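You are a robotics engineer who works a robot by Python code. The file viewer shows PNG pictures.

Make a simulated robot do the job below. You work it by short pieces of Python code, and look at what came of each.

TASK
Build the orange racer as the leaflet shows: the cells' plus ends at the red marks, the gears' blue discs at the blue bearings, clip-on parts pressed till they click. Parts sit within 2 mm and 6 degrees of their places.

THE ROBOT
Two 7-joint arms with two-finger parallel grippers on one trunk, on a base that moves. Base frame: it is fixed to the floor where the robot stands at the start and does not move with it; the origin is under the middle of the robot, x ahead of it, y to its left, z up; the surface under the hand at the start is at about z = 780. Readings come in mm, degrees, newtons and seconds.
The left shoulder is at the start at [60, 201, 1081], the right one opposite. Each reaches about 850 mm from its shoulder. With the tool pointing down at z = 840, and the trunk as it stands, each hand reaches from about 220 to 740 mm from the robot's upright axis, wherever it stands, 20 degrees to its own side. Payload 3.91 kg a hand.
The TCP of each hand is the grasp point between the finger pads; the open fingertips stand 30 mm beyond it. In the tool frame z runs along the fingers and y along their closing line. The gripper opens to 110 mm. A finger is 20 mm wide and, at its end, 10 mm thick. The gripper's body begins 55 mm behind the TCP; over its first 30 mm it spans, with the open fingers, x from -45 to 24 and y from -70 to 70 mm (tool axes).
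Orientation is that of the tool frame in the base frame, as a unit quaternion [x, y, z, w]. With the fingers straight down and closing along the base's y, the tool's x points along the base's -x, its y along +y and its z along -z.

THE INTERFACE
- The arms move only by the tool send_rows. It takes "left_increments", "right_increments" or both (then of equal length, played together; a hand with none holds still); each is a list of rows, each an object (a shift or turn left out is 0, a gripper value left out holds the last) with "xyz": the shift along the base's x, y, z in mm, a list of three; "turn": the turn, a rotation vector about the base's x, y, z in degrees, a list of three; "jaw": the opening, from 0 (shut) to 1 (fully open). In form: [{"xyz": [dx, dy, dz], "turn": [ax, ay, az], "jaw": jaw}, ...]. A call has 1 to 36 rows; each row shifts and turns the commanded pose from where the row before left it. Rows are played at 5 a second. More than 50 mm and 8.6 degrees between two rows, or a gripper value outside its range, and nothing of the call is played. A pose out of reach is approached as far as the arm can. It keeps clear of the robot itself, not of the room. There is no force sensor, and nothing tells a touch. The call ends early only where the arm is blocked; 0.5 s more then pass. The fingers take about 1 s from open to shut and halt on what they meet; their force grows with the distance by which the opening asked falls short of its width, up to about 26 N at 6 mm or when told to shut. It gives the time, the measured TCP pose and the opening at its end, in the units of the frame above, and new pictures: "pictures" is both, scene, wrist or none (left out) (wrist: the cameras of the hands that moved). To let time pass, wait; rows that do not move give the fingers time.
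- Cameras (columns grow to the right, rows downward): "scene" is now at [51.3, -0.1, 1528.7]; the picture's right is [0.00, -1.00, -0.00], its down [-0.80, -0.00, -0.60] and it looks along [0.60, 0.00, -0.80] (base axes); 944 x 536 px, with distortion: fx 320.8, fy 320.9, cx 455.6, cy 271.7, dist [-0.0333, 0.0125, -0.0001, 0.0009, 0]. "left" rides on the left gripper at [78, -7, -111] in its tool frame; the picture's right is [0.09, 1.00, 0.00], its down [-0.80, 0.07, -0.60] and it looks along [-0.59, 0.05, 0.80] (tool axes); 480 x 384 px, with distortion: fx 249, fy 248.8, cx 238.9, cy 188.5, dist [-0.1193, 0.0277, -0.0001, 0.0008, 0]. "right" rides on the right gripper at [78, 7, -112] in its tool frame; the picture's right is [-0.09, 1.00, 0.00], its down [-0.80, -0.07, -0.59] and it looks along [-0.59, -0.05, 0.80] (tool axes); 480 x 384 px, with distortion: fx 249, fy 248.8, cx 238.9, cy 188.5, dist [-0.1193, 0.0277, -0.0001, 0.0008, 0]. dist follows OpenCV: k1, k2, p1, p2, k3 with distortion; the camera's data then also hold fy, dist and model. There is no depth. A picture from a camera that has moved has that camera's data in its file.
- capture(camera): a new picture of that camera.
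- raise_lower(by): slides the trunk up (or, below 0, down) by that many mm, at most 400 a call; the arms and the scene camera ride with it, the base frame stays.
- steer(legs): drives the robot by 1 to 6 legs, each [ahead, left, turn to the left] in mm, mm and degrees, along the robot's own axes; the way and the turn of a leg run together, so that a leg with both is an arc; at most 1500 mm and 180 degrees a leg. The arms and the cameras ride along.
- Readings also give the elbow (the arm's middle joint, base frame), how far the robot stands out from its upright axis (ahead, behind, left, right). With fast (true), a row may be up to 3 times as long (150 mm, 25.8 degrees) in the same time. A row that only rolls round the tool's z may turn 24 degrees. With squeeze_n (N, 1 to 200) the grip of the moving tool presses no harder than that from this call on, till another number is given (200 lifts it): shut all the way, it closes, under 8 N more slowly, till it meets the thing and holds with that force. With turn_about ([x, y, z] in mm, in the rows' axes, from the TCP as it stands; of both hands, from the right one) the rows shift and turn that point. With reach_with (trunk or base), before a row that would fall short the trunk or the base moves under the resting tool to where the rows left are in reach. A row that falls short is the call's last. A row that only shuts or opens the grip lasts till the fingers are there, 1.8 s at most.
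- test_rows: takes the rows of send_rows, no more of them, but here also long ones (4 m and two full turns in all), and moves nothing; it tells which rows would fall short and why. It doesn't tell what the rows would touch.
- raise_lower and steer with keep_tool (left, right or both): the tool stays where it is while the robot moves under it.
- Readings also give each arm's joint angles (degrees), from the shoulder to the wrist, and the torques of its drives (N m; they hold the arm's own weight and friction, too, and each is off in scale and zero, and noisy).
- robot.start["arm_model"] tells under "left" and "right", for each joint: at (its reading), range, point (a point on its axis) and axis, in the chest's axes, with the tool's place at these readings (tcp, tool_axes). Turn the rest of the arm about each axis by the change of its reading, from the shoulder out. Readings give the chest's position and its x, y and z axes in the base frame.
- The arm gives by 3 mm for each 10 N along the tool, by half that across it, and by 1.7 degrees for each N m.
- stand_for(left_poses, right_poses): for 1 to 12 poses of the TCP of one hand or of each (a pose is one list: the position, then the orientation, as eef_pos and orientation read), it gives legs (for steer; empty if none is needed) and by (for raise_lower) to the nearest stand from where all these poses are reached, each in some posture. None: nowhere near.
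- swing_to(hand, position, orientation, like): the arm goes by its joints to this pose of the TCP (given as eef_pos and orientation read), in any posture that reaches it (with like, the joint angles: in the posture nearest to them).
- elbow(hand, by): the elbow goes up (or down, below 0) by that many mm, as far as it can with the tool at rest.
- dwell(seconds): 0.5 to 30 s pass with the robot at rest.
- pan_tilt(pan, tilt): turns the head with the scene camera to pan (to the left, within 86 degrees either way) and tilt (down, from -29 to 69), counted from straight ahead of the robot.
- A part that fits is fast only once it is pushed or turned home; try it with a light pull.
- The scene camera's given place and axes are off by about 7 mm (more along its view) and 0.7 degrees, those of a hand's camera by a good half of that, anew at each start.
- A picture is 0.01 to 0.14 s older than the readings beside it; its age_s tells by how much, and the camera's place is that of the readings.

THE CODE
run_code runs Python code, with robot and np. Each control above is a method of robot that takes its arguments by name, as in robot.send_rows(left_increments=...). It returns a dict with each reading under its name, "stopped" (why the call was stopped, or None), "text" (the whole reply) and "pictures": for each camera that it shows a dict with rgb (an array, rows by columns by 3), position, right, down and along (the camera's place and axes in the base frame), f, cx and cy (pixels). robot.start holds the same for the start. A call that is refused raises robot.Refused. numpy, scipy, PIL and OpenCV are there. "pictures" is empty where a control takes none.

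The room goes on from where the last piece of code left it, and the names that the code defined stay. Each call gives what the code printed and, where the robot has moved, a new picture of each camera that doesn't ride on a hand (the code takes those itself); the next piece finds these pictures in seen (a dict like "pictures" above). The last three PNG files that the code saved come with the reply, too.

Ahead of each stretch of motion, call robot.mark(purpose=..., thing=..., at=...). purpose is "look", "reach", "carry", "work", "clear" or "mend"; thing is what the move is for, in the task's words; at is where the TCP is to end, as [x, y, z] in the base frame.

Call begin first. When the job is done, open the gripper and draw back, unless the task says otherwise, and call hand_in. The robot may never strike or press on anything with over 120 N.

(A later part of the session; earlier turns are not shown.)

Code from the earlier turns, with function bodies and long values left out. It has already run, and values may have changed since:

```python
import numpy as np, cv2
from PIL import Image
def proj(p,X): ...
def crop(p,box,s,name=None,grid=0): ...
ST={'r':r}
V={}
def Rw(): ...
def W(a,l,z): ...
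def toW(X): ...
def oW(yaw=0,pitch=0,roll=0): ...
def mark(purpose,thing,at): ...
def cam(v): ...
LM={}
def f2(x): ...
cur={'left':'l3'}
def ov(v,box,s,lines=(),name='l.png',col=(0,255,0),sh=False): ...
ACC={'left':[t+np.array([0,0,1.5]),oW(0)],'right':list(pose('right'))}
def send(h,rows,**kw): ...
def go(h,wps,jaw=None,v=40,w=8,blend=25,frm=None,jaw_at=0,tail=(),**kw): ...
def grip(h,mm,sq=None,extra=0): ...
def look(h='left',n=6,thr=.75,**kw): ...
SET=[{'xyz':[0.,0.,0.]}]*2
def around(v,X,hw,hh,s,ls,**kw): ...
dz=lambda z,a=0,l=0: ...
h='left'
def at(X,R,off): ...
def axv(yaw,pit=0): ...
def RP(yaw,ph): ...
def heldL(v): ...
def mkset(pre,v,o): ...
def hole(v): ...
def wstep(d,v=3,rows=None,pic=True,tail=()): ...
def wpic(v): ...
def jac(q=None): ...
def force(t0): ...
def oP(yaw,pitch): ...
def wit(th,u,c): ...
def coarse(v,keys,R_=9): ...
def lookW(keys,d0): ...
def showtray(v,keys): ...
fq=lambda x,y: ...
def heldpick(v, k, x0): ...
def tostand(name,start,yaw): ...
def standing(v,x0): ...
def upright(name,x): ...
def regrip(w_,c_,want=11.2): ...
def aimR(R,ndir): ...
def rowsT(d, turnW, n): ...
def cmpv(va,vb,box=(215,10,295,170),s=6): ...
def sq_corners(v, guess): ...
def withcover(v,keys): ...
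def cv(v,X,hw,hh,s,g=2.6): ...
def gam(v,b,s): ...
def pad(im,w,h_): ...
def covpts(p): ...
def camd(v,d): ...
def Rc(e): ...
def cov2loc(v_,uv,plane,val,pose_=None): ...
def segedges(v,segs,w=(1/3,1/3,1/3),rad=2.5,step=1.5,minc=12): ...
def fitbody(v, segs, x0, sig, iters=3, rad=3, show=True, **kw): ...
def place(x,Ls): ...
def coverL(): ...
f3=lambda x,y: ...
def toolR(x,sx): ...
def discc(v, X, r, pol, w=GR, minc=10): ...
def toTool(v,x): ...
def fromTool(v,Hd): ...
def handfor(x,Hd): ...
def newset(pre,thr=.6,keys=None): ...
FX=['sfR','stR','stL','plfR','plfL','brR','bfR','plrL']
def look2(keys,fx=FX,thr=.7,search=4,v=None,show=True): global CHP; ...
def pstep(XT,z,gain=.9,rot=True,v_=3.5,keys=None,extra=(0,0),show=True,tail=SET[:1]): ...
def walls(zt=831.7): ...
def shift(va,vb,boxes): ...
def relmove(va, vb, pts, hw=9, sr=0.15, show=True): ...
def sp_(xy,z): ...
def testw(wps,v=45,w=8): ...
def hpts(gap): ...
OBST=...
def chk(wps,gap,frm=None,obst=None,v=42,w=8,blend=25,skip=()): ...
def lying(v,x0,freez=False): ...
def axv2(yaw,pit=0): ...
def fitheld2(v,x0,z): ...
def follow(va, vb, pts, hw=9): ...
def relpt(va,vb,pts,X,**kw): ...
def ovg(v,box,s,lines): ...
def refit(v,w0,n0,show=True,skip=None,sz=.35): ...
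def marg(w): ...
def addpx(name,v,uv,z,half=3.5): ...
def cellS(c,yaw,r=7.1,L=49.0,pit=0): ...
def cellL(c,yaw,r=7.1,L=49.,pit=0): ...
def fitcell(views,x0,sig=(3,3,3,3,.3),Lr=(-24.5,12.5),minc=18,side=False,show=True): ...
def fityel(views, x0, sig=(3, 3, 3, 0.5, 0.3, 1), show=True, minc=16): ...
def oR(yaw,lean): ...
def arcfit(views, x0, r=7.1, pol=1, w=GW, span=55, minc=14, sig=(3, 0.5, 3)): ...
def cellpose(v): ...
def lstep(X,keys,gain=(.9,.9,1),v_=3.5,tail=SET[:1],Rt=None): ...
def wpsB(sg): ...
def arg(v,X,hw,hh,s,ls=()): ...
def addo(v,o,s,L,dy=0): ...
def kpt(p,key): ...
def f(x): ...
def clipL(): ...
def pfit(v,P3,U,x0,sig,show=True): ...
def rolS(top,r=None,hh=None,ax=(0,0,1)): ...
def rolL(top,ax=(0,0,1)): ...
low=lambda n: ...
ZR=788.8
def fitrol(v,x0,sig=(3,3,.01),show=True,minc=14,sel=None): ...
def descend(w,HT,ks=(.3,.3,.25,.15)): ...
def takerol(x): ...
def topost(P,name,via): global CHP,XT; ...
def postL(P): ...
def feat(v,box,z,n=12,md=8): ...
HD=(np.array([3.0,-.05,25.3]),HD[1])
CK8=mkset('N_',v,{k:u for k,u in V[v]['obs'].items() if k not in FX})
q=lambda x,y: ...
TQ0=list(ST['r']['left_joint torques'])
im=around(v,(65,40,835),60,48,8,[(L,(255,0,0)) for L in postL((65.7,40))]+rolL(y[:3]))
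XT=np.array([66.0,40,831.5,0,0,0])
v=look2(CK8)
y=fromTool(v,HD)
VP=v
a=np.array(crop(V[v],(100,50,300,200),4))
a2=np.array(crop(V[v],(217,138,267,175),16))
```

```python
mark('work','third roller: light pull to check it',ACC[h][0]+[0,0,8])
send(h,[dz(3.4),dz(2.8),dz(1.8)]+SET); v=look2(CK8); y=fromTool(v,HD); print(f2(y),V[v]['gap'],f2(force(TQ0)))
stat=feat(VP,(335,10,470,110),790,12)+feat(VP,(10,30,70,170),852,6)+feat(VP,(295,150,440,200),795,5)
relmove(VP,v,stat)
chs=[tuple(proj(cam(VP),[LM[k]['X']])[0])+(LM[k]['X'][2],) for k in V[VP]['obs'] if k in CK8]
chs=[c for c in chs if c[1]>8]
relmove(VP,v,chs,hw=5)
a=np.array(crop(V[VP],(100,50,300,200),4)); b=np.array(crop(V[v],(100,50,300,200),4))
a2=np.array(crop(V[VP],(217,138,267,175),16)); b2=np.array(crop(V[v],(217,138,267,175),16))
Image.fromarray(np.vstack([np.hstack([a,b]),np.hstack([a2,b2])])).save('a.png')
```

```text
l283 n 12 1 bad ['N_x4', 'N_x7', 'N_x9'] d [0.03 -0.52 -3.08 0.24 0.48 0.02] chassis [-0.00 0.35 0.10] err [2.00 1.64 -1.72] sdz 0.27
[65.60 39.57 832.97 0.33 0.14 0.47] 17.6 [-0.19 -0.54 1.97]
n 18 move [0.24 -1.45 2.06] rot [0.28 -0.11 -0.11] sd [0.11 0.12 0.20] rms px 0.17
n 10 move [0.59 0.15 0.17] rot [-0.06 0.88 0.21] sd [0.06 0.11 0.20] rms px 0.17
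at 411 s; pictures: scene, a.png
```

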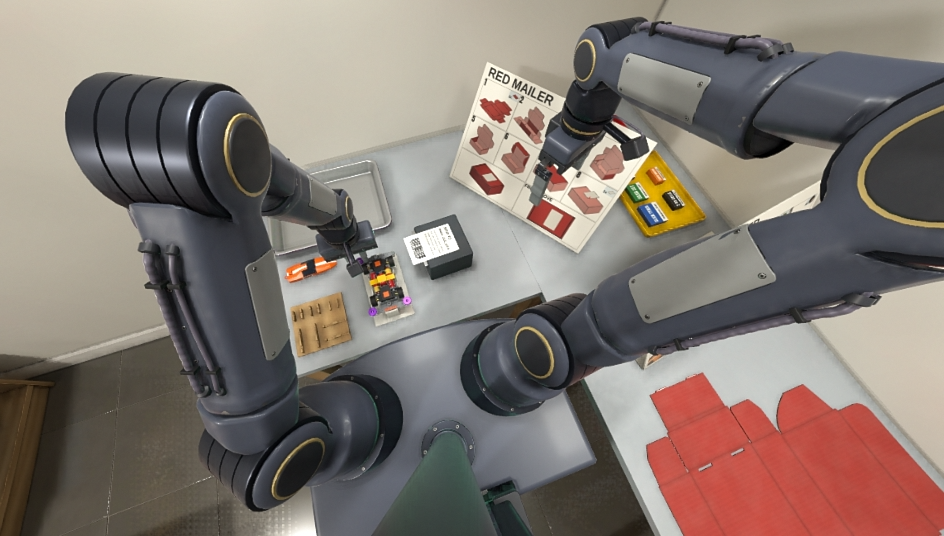

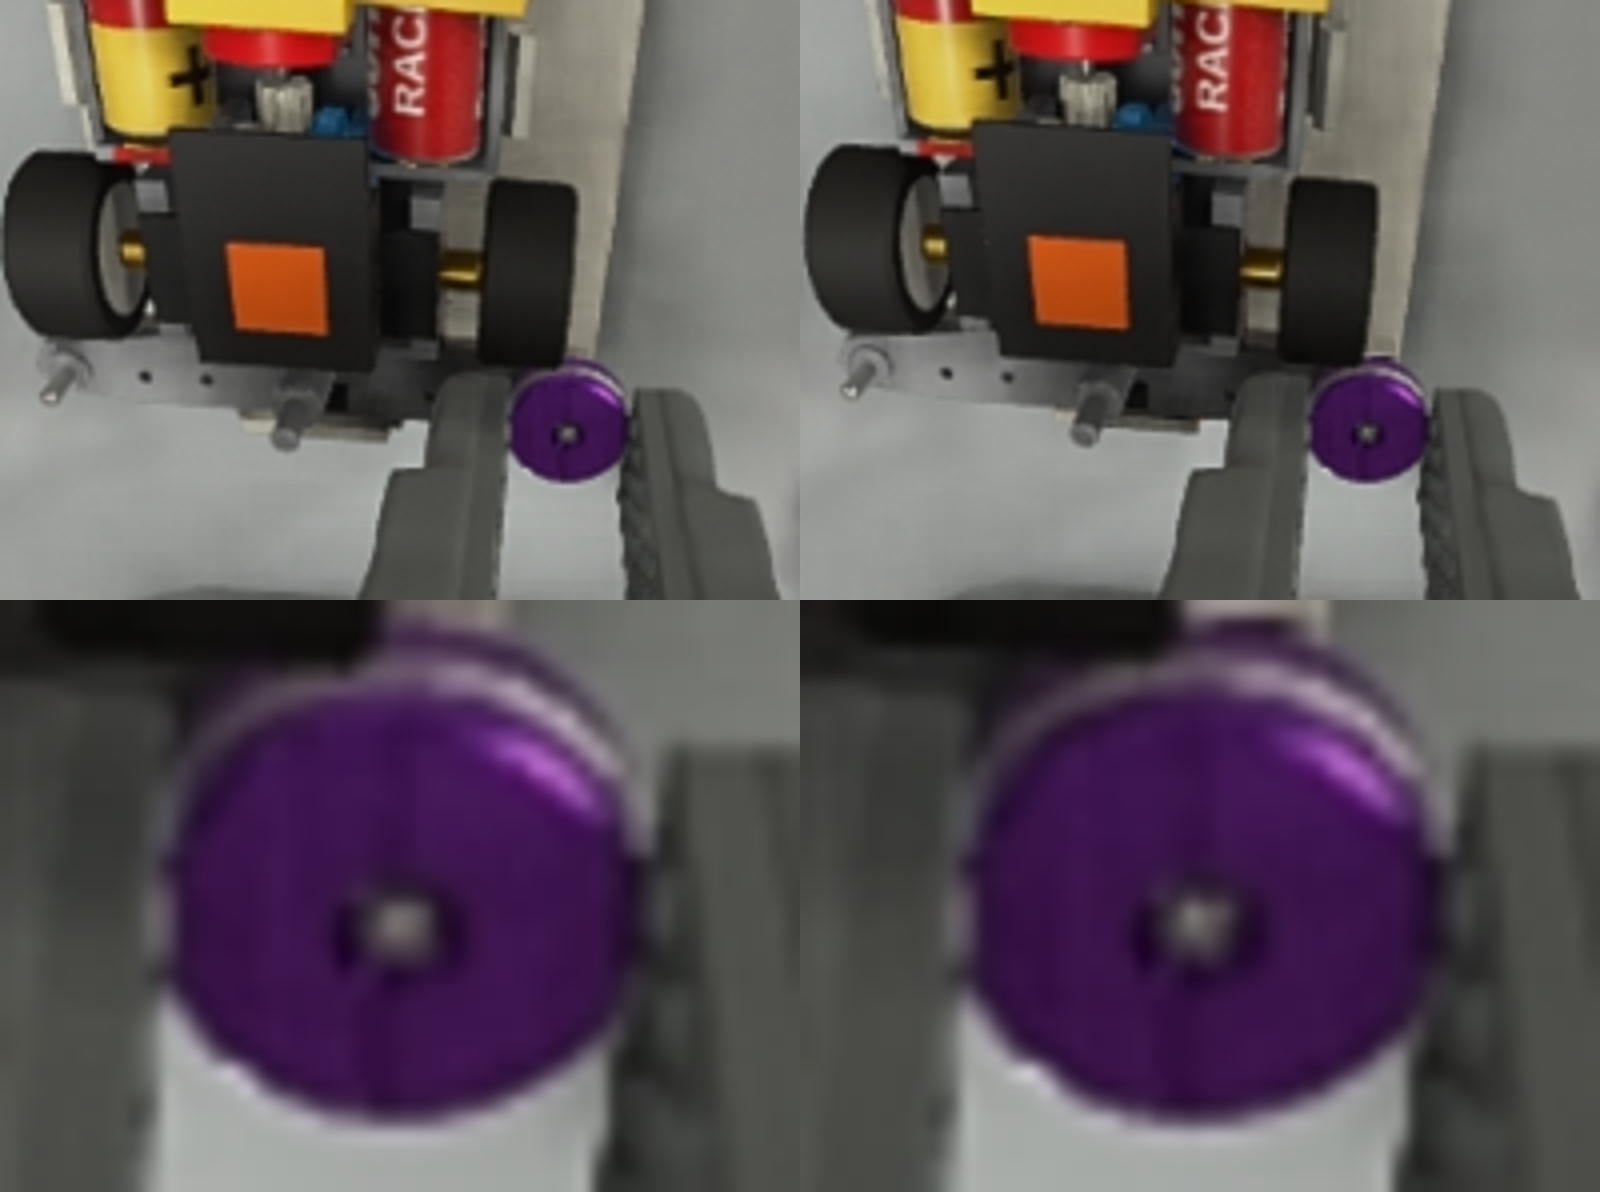

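```python
mark('clear','third roller',ACC[h][0]+[0,0,40])
send(h,[dz(-2.2,0,.3),dz(-1.6,0,.2)]+SET[:1])
grip(h,23.5)
v=look2(CK8); x,w=fitrol(v,(65.7,40,831.5)); 
assert abs(w[1])<1.8 and V[v]['gap']>22
OBST['rolRL']=(56.5,75.5,30.5,49.5,822,831.5)
p0,R0=ACC[h]
R1=(202,78,ZR)
Rg=oW(0); HP=np.array([3.3,0,24.6]); e_=Rw().apply([2,3,1]); G=at(R1,Rg,HP)-e_
wps=[(p0+[0,0,32],R0),(G+Rw().apply([-5,0,68]),Rg),(G+[0,0,17],Rg)]
print(chk(wps,23.5,v=42,blend=18))
mark('reach','fourth roller',G)
go(h,wps,v=40,blend=18,tail=SET)
v=look(h,quiet=True,only=()); x,w=fitrol(v,R1); x2,w2=fitrol(v,x,sig=(3,3,5))
im=ov(v,(140,80,340,240),6,rolL(x),'a.png'); Image.fromarray(V[v]['rgb']).resize((1200,960),Image.BICUBIC).save('b.png')
```

```text
left W [ 68.1  41.3 859.3] ypr [0.4 0.3 4.5] err [3.4 2.6 3. ] gap 23.5 q [-42.5, 50.8, -30.3, 114.1, 6.2, 22.7, 15.9] tq [-4.28, -8.89, -0.32, -3.12, 0.0, -0.31, 0.08] t 412.8
l284 n 11 1 bad [] d [-1.37 0.08 -2.38 0.07 0.34 0.10] chassis [0.05 0.66 0.18] err [2.04 2.22 0.58] sdz 0.26
l284 roller [65.58 39.60 831.50] in tool [3.07 -0.53 25.26] rms 0.21 60
{'bumpR': (-6.8, 'f'), 'mid': (-0.8, 'f'), 'wheelsR': (2.2, 'f'), 'table': (19.9, 'f'), 'rimN': (24.5, 'f'), 'rolRL': (0.9, 'f')}
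left W [204.1  77.2 833.4] ypr [0.2 0.3 0.3] err [0.8 2.2 4. ] gap 23.5 q [-24.9, 62.8, -28.0, 81.9, 6.9, 42.0, 5.9] tq [-5.81, -12.29, -0.56, -5.08, 0.01, -0.2, 0.07] t 414.7
l285 roller [201.85 77.32 788.80] in tool [2.49 -0.05 44.59] rms 0.22 56
l285 roller [200.82 77.19 790.91] in tool [3.51 -0.16 42.48] rms 0.15 56
at 415 s; pictures: scene, a.png, b.png
```

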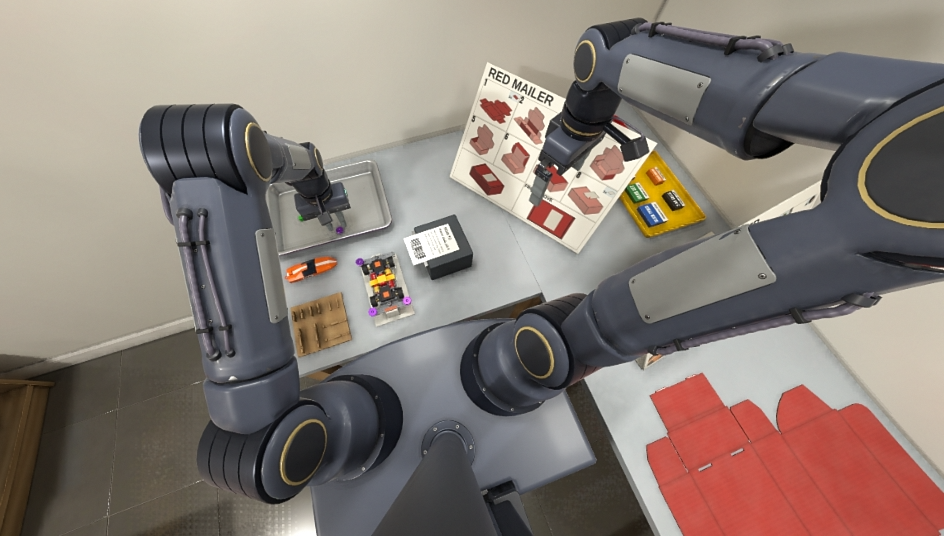

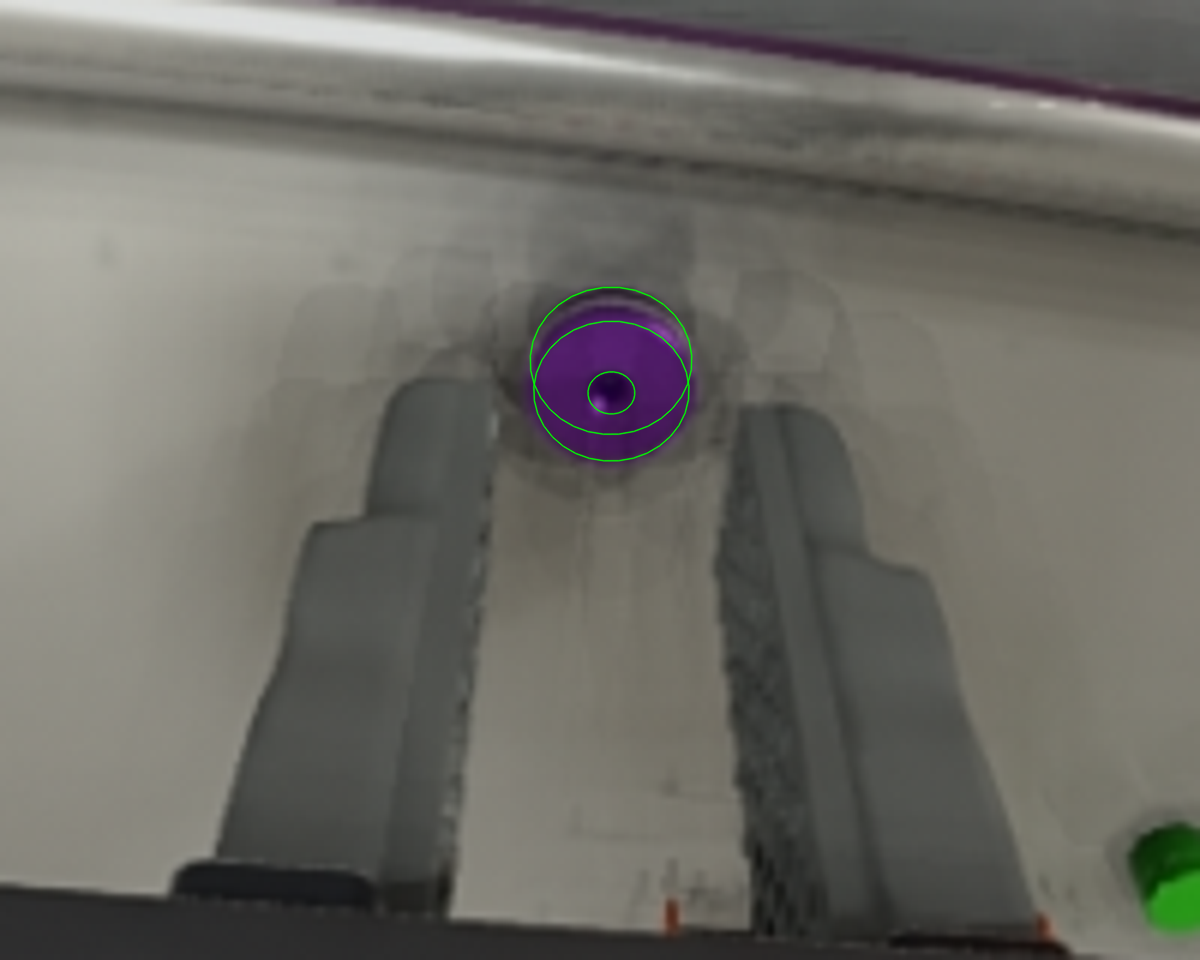

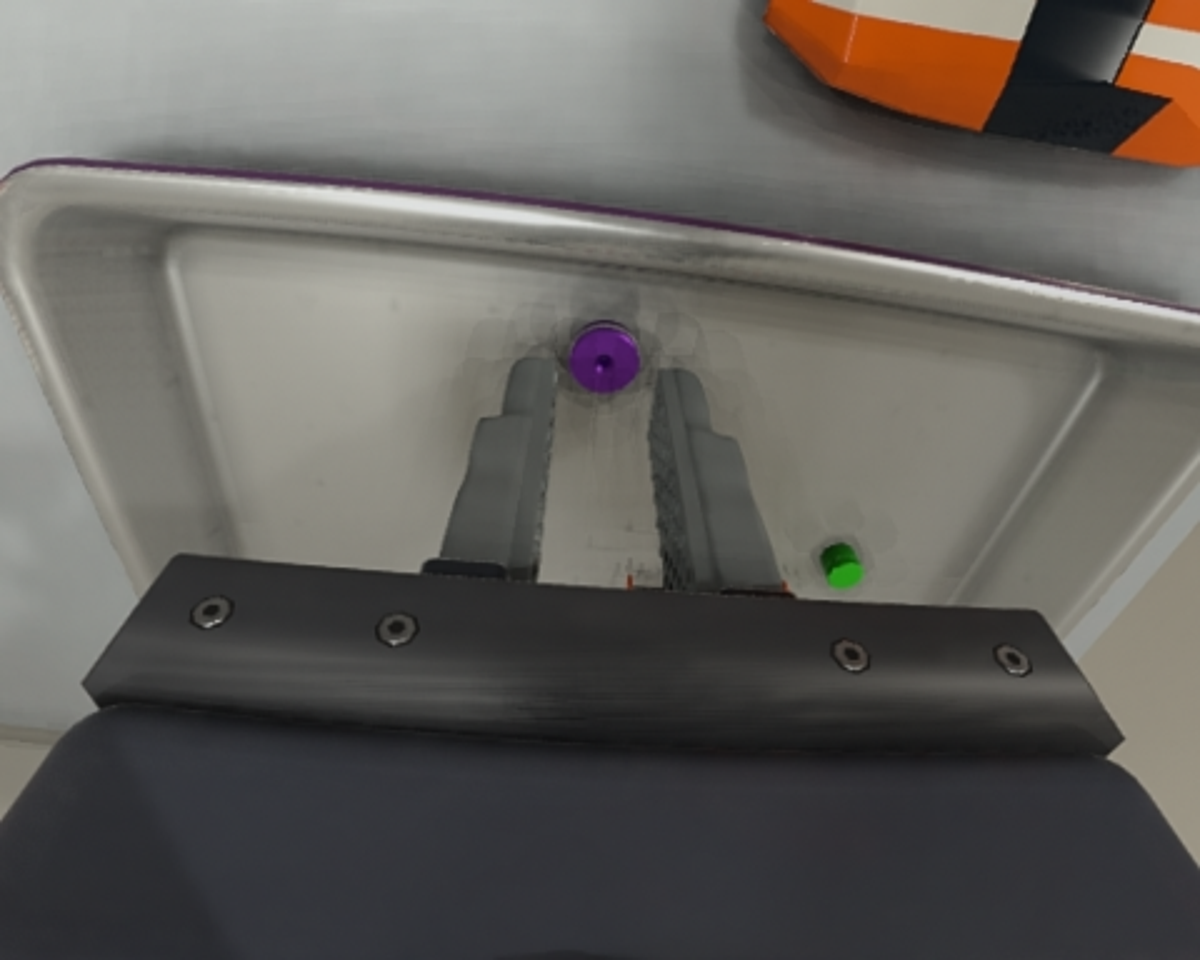

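```python
v=descend(np.array([2.85,-.1,43.8]),np.array([3.5,0,24.9])); x,w=fitrol(v,x,sig=(3,3,5)); print(f2(toW(V[v]['tcp'])),f2(toW(ACC[h][0])),ST['r']['left_joint torques'])
if abs(w[1])<1.6 and 2<w[0]<6 and 22<w[2]<26:
    HD=takerol(x); v=cur[h]; x2,w2=fitrol(v,fromTool(v,HD)[:3],sig=(3,3,5),sel=lambda n:np.abs(n[:,0])<.8); print(HD[0]); x=x2
im=ov(v,(190,110,290,190),10,rolL(x),'a.png')
```

```text
l286 roller [200.07 77.75 790.24] in tool [4.60 0.27 22.33] rms 0.14 62
[204.54 77.41 812.60] [204.05 75.00 810.50] [-5.98, -12.05, -0.45, -4.65, 0.02, -0.2, 0.08]
left W [204.5  77.7 812.1] ypr [0.1 0.3 0.3] err [0.5 2.7 1.6] gap 18.1 q [-23.7, 65.3, -27.3, 81.0, 7.2, 40.1, 5.7] tq [-5.77, -12.52, -0.52, -5.0, 0.01, -0.1, 0.05] t 416.8
l287 roller [200.11 77.79 790.24] in tool [4.54 -0.04 21.83] rms 0.15 39
l287 roller [199.70 77.76 790.97] in tool [4.95 -0.07 21.10] rms 0.14 40
[ 4.5 -0.  21.8]
at 417 s; pictures: scene, a.png
```

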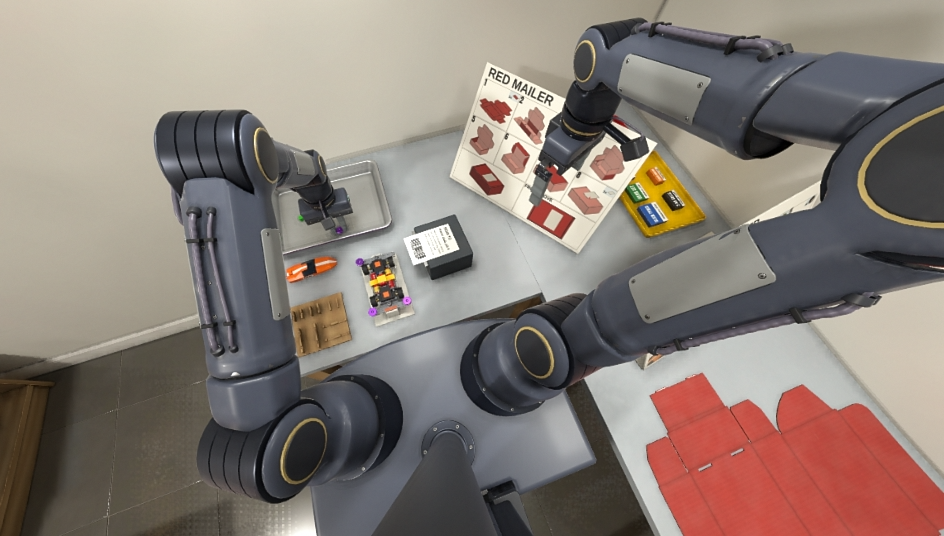

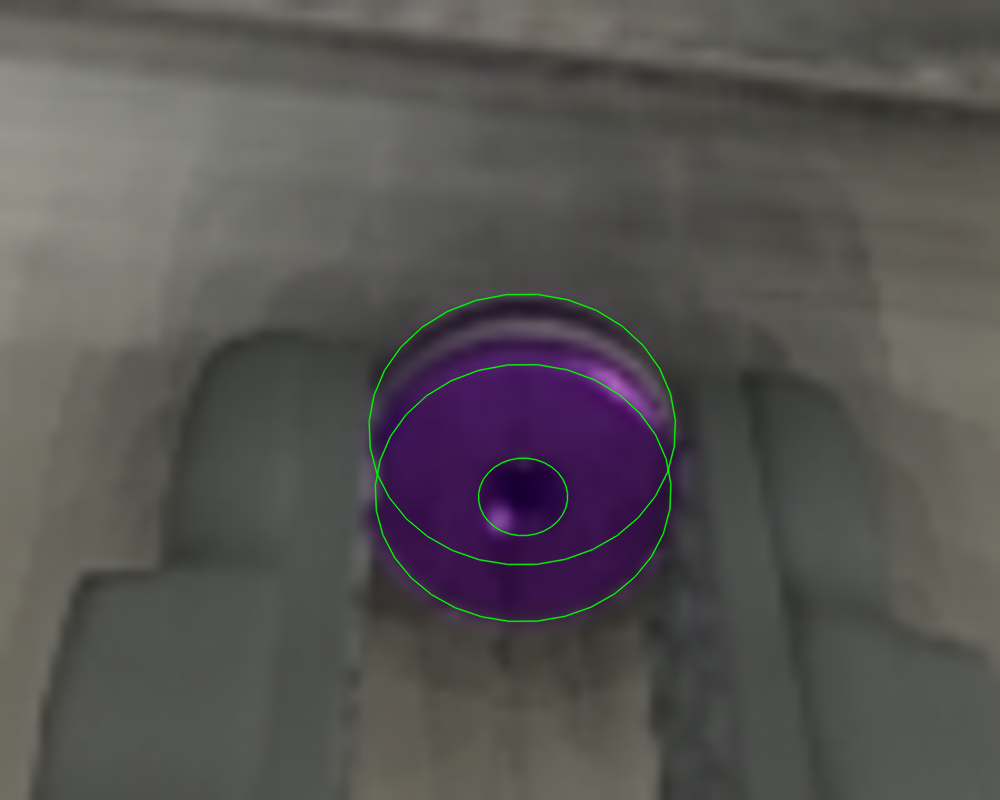

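```python
HD=(np.array([4.0,-.03,22.9]),HD[1])
topost((65.7,-40),'fourth roller',[(W(130,15,895),oW(0))])
v=look2(CK8,search=6); y=fromTool(v,HD); print(f2(y))
im=around(v,(65,-40,840),60,48,8,[(L,(255,0,0)) for L in postL((65.7,-40))]+rolL(y[:3]))
Image.fromarray(im).save('a.png'); Image.fromarray(V[v]['rgb']).resize((1200,960),Image.BICUBIC).save('b.png')
```

```text
{'table': (7.1, 'f'), 'rimN': (24.0, 'f'), 'bumpR': (5.9, 'f'), 'mid': (8.0, 'f'), 'wheelsR': (9.6, 'f'), 'label': (14.6, 'f')}
left W [ 69.1 -39.1 880. ] ypr [0.2 0.3 0.5] err [ 1.3  3.  -0.4] gap 18.0 q [-50.3, 55.1, -28.9, 103.3, 9.6, 36.1, 22.9] tq [-4.19, -10.19, -0.82, -4.4, -0.02, -0.08, 0.05] t 419.0
l288 n 8 1 bad ['N_x9'] d [-0.24 -0.54 -1.12 0.24 0.10 0.08] chassis [-0.12 0.58 -0.11] err [1.23 2.39 -1.54] sdz 0.53
[65.35 -39.99 855.95 0.37 -0.06 0.23]
at 419 s; pictures: scene, a.png, b.png
```

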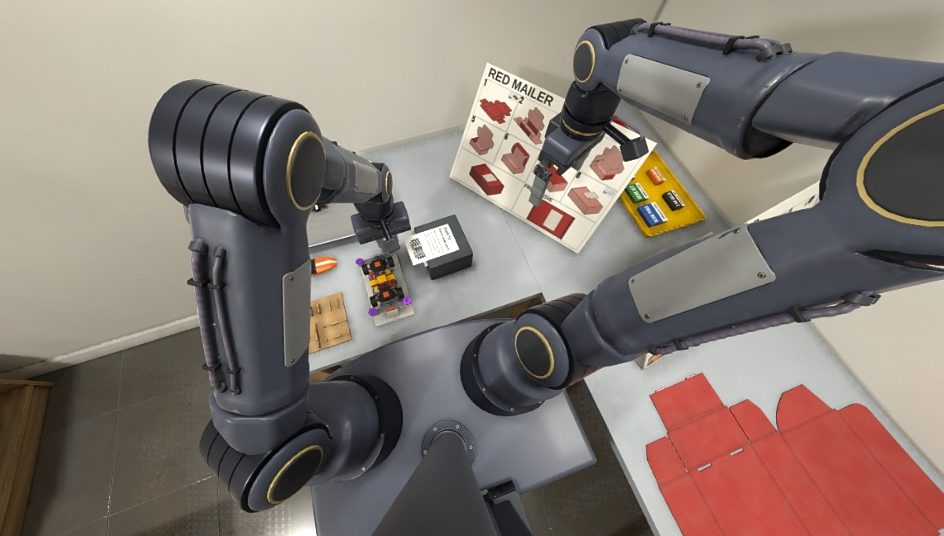

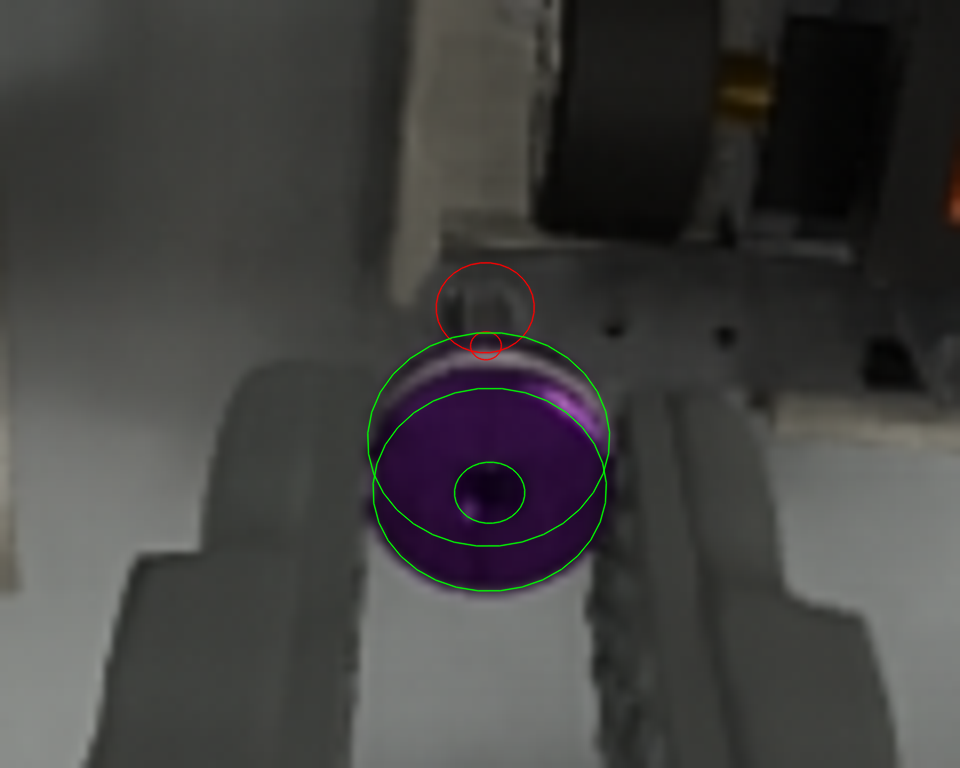

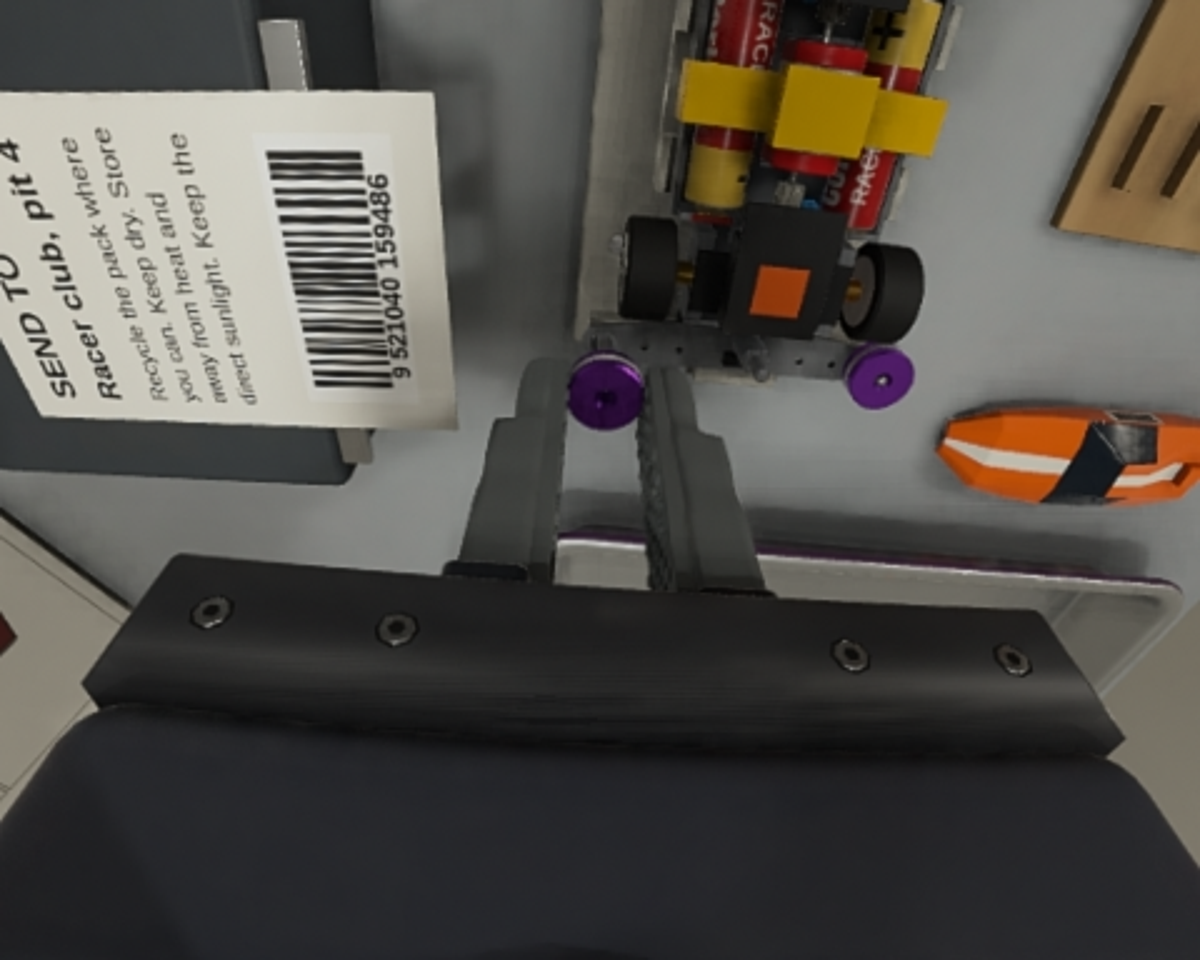

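```python
v='l288'
CK9=mkset('O_',v,{k:u for k,u in V[v]['obs'].items() if k not in FX}); print(CK9)
for i,(uv,z) in enumerate([((773,147),841.5),((860,158),841.5),((681,121),838),((930,156),838),((683,60),838),((947,101),838),((881,380),831)]):
    CK9.append(addpx('O_y%d'%i,v,q(*uv),z))
print([f2(toW(LM[k]['X'])) for k in CK9])
XT=np.array([65.7,-40.1,831.5,0,0,0])
y=pstep(XT,841,keys=CK9,v_=4.5)
TQ0=list(ST['r']['left_joint torques'])
```

```text
['O_N_hrRo', 'O_N_hrRi', 'O_N_hrLi', 'O_N_x0', 'O_N_x1', 'O_N_x2', 'O_N_x3']
['[67.33 -27.96 821.04]', '[67.04 -18.00 821.00]', '[67.07 17.87 820.97]', '[34.66 -5.96 840.00]', '[34.59 6.09 840.00]', '[47.29 -6.11 840.00]', '[47.06 6.11 840.00]', '[8.68 -9.84 841.50]', '[8.36 9.58 841.50]', '[6.27 -29.66 838.00]', '[6.05 26.83 838.00]', '[-5.31 -31.11 838.00]', '[-5.30 26.53 838.00]', '[65.62 38.90 831.00]']
l289 n 14 1 bad ['O_N_hrRo'] d [-0.98 0.04 -1.24 0.10 0.13 0.17] chassis [-0.07 0.55 0.08] err [1.26 1.26 1.10] sdz 0.25
cmd [0.31 -0.10 -14.95] got [0.18 -1.38 -12.32] now [65.53 -41.36 843.64 0.26 -0.06 0.20] gap 18.0 tq [-3.84, -10.12, -0.5, -4.06, 0.0, -0.22, 0.05]
at 420 s; pictures: scene
```

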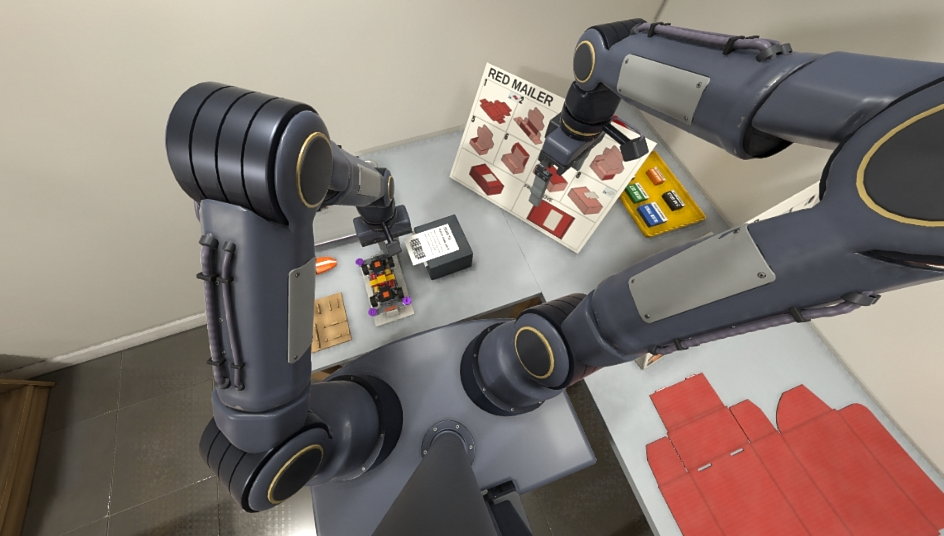

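```python
y=pstep(XT,838.5,keys=CK9,gain=.9,rot=False,v_=2.8); print(f2(force(TQ0)))
```

```text
l290 n 13 1 bad ['O_N_hrRi'] d [0.34 -0.41 -0.53 0.09 0.04 0.04] chassis [-0.38 0.54 0.01] err [1.54 2.01 2.25] sdz 0.26
cmd [0.15 1.14 -5.14] got [0.78 1.99 -3.99] now [66.31 -39.38 839.65 0.20 -0.03 0.20] gap 18.0 tq [-3.6, -10.5, -0.66, -3.98, -0.07, -0.17, 0.03]
[-0.03 0.63 0.98]
at 421 s; pictures: scene
```

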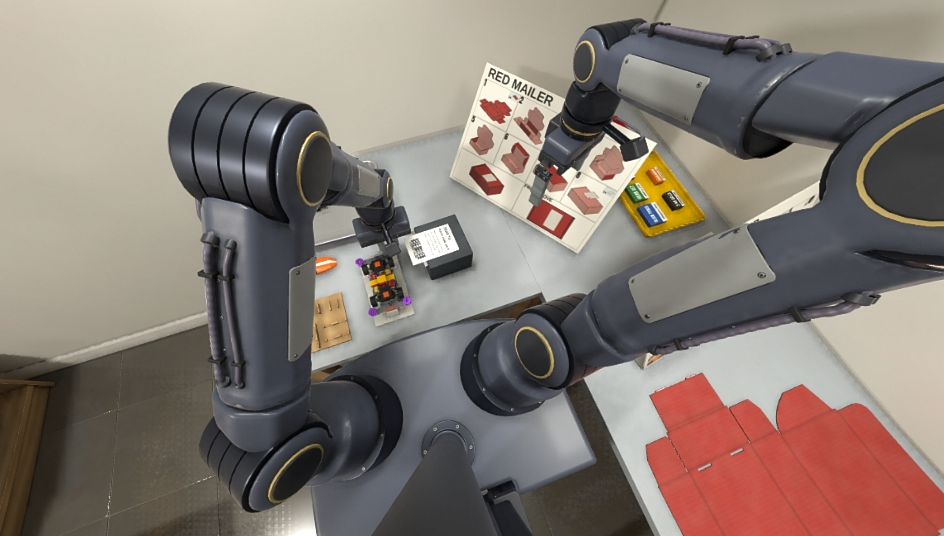

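```python
y=pstep(XT,835.5,keys=CK9,gain=.7,rot=False,v_=2.4); print(f2(force(TQ0)))
```

```text
l291 n 13 1 bad ['O_N_hrRi', 'O_y1'] d [-0.91 -0.58 -0.18 0.16 0.09 0.19] chassis [-0.26 0.75 0.19] err [1.44 1.73 2.04] sdz 0.27
cmd [-0.43 -0.51 -4.15] got [-0.81 -1.19 -4.35] now [65.51 -40.57 835.30 0.17 0.04 0.26] gap 18.0 tq [-4.23, -10.52, -0.57, -3.98, 0.04, -0.1, 0.09]
[-0.60 0.05 1.51]
at 422 s; pictures: scene
```

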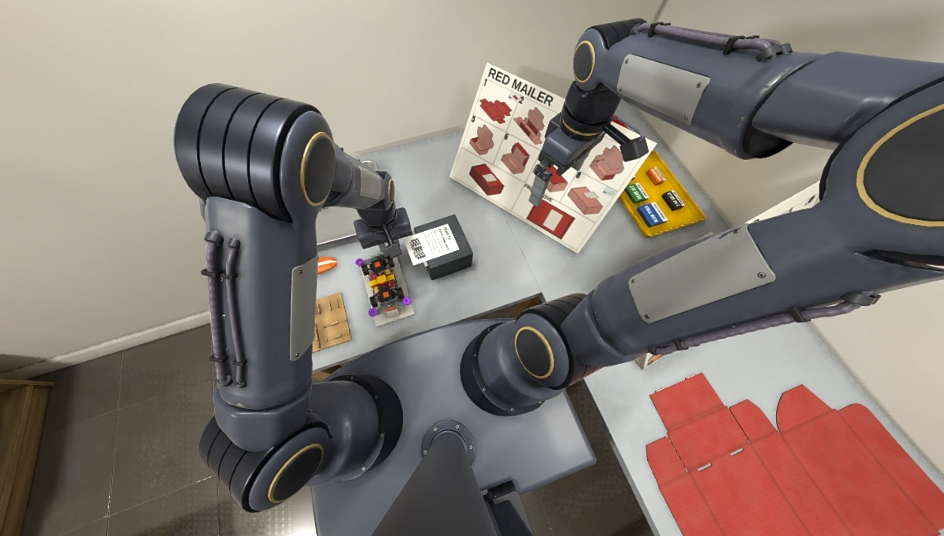

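```python
mark('work','fourth roller: press it onto the rear right post',ACC[h][0]+[0,0,-8])
send(h,[dz(-2.6),dz(-2.2),dz(-1.9),dz(-1.4)]+SET[:1]); v=look2(CK9); y=fromTool(v,HD); print(f2(y),V[v]['gap'],f2(force(TQ0)))
fitrol(v,y[:3],sel=lambda n:np.abs(n[:,0])<.8); VP=v
V['tmp']=V[v]
a=ovg(v,(200,50,400,200),4,[]); a2=ovg(v,(217,138,267,175),16,[])
Image.fromarray(np.vstack([a,a2])).save('a.png')
```

```text
l292 n 12 1 bad ['O_y1'] d [-1.45 -0.82 -1.27 0.04 0.11 0.32] chassis [-0.40 1.20 0.11] err [1.38 2.41 6.75] sdz 0.27
[65.69 -40.27 831.90 0.04 -0.09 0.16] 18.0 [0.96 0.53 -11.51]
l292 roller [65.65 -40.14 831.90] in tool [4.04 0.10 22.90] rms 0.18 39
at 423 s; pictures: scene, a.png
```

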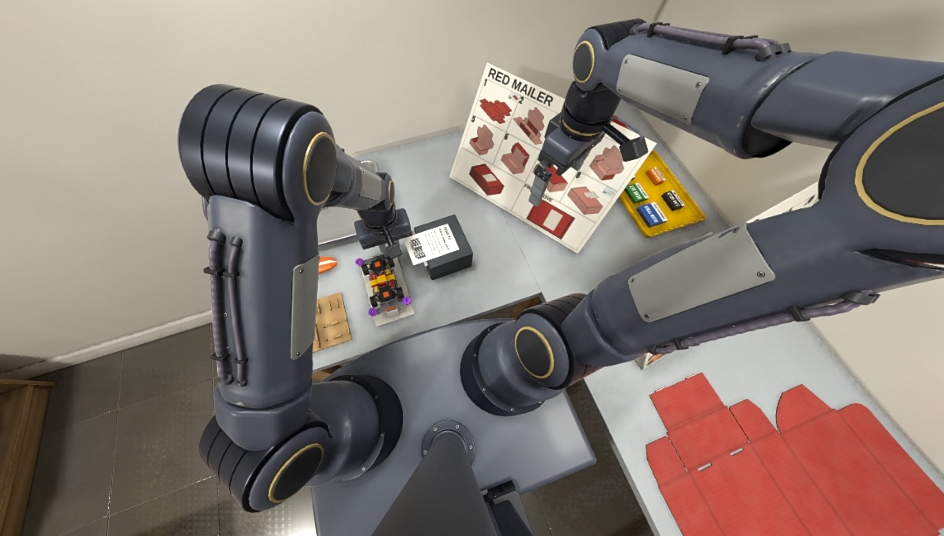

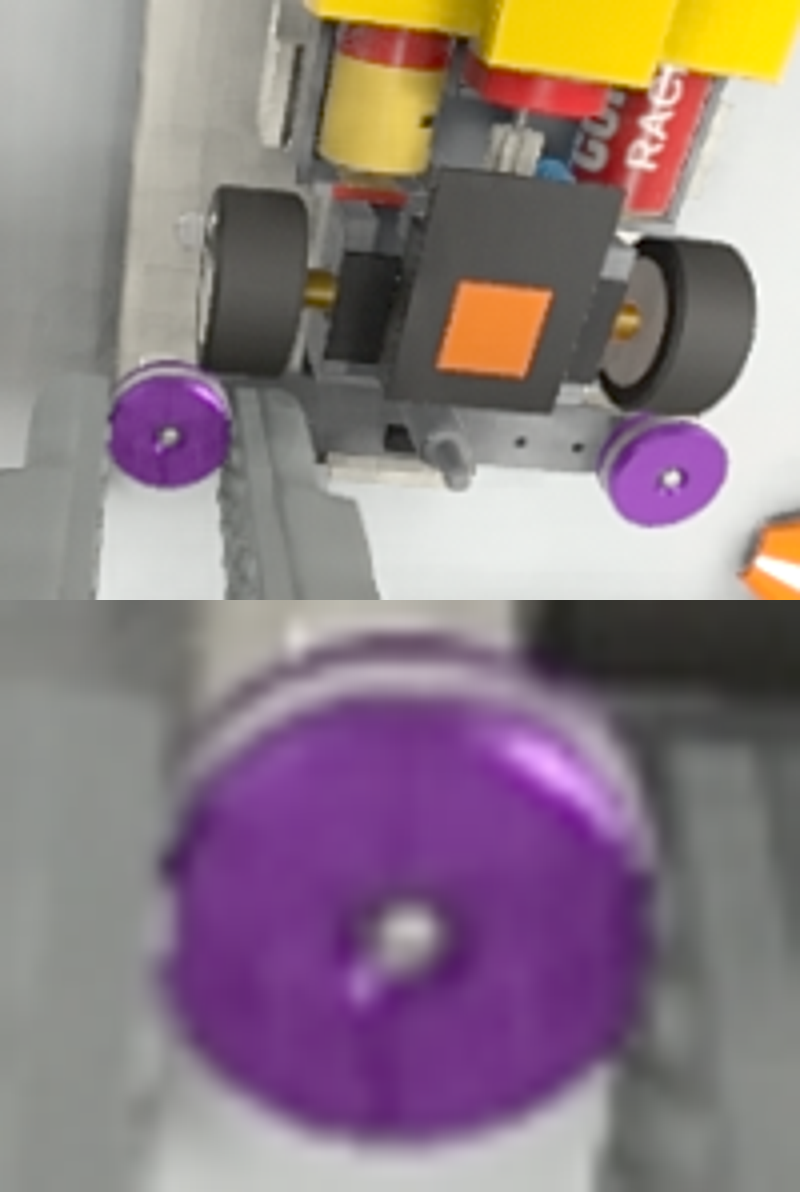

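```python
mark('work','fourth roller: light pull to check it',ACC[h][0]+[0,0,8])
send(h,[dz(3.4),dz(2.8),dz(1.8)]+SET); v=look2(CK9); y=fromTool(v,HD); print(f2(y),V[v]['gap'],f2(force(TQ0)))
stat=feat(VP,(10,20,170,190),852,14)+feat(VP,(385,170,470,215),795,5)+feat(VP,(420,10,470,110),785,4)
relmove(VP,v,stat)
chs=[tuple(proj(cam(VP),[LM[k]['X']])[0])+(LM[k]['X'][2],) for k in V[VP]['obs'] if k in CK9]
chs=[c for c in chs if c[1]>8]
relmove(VP,v,chs,hw=5)
Image.fromarray(np.hstack([np.vstack([ovg(u,(200,50,400,200),4,[]),ovg(u,(217,138,267,175),16,[])]) for u in (VP,v)])).save('a.png')
```

```text
l293 n 12 1 bad ['O_y1'] d [-0.88 -0.53 -2.22 0.42 0.38 0.23] chassis [-0.36 1.48 0.27] err [1.67 2.71 -0.60] sdz 0.27
[65.68 -40.42 832.58 -0.21 0.25 0.19] 18.0 [-1.16 1.83 3.01]
n 19 move [-0.44 0.45 2.15] rot [-0.25 -0.02 -0.18] sd [0.02 0.05 0.07] rms px 0.09
n 11 move [0.28 -0.11 0.16] rot [0.30 0.37 -0.24] sd [0.09 0.07 0.27] rms px 0.2
at 424 s; pictures: scene, a.png
```

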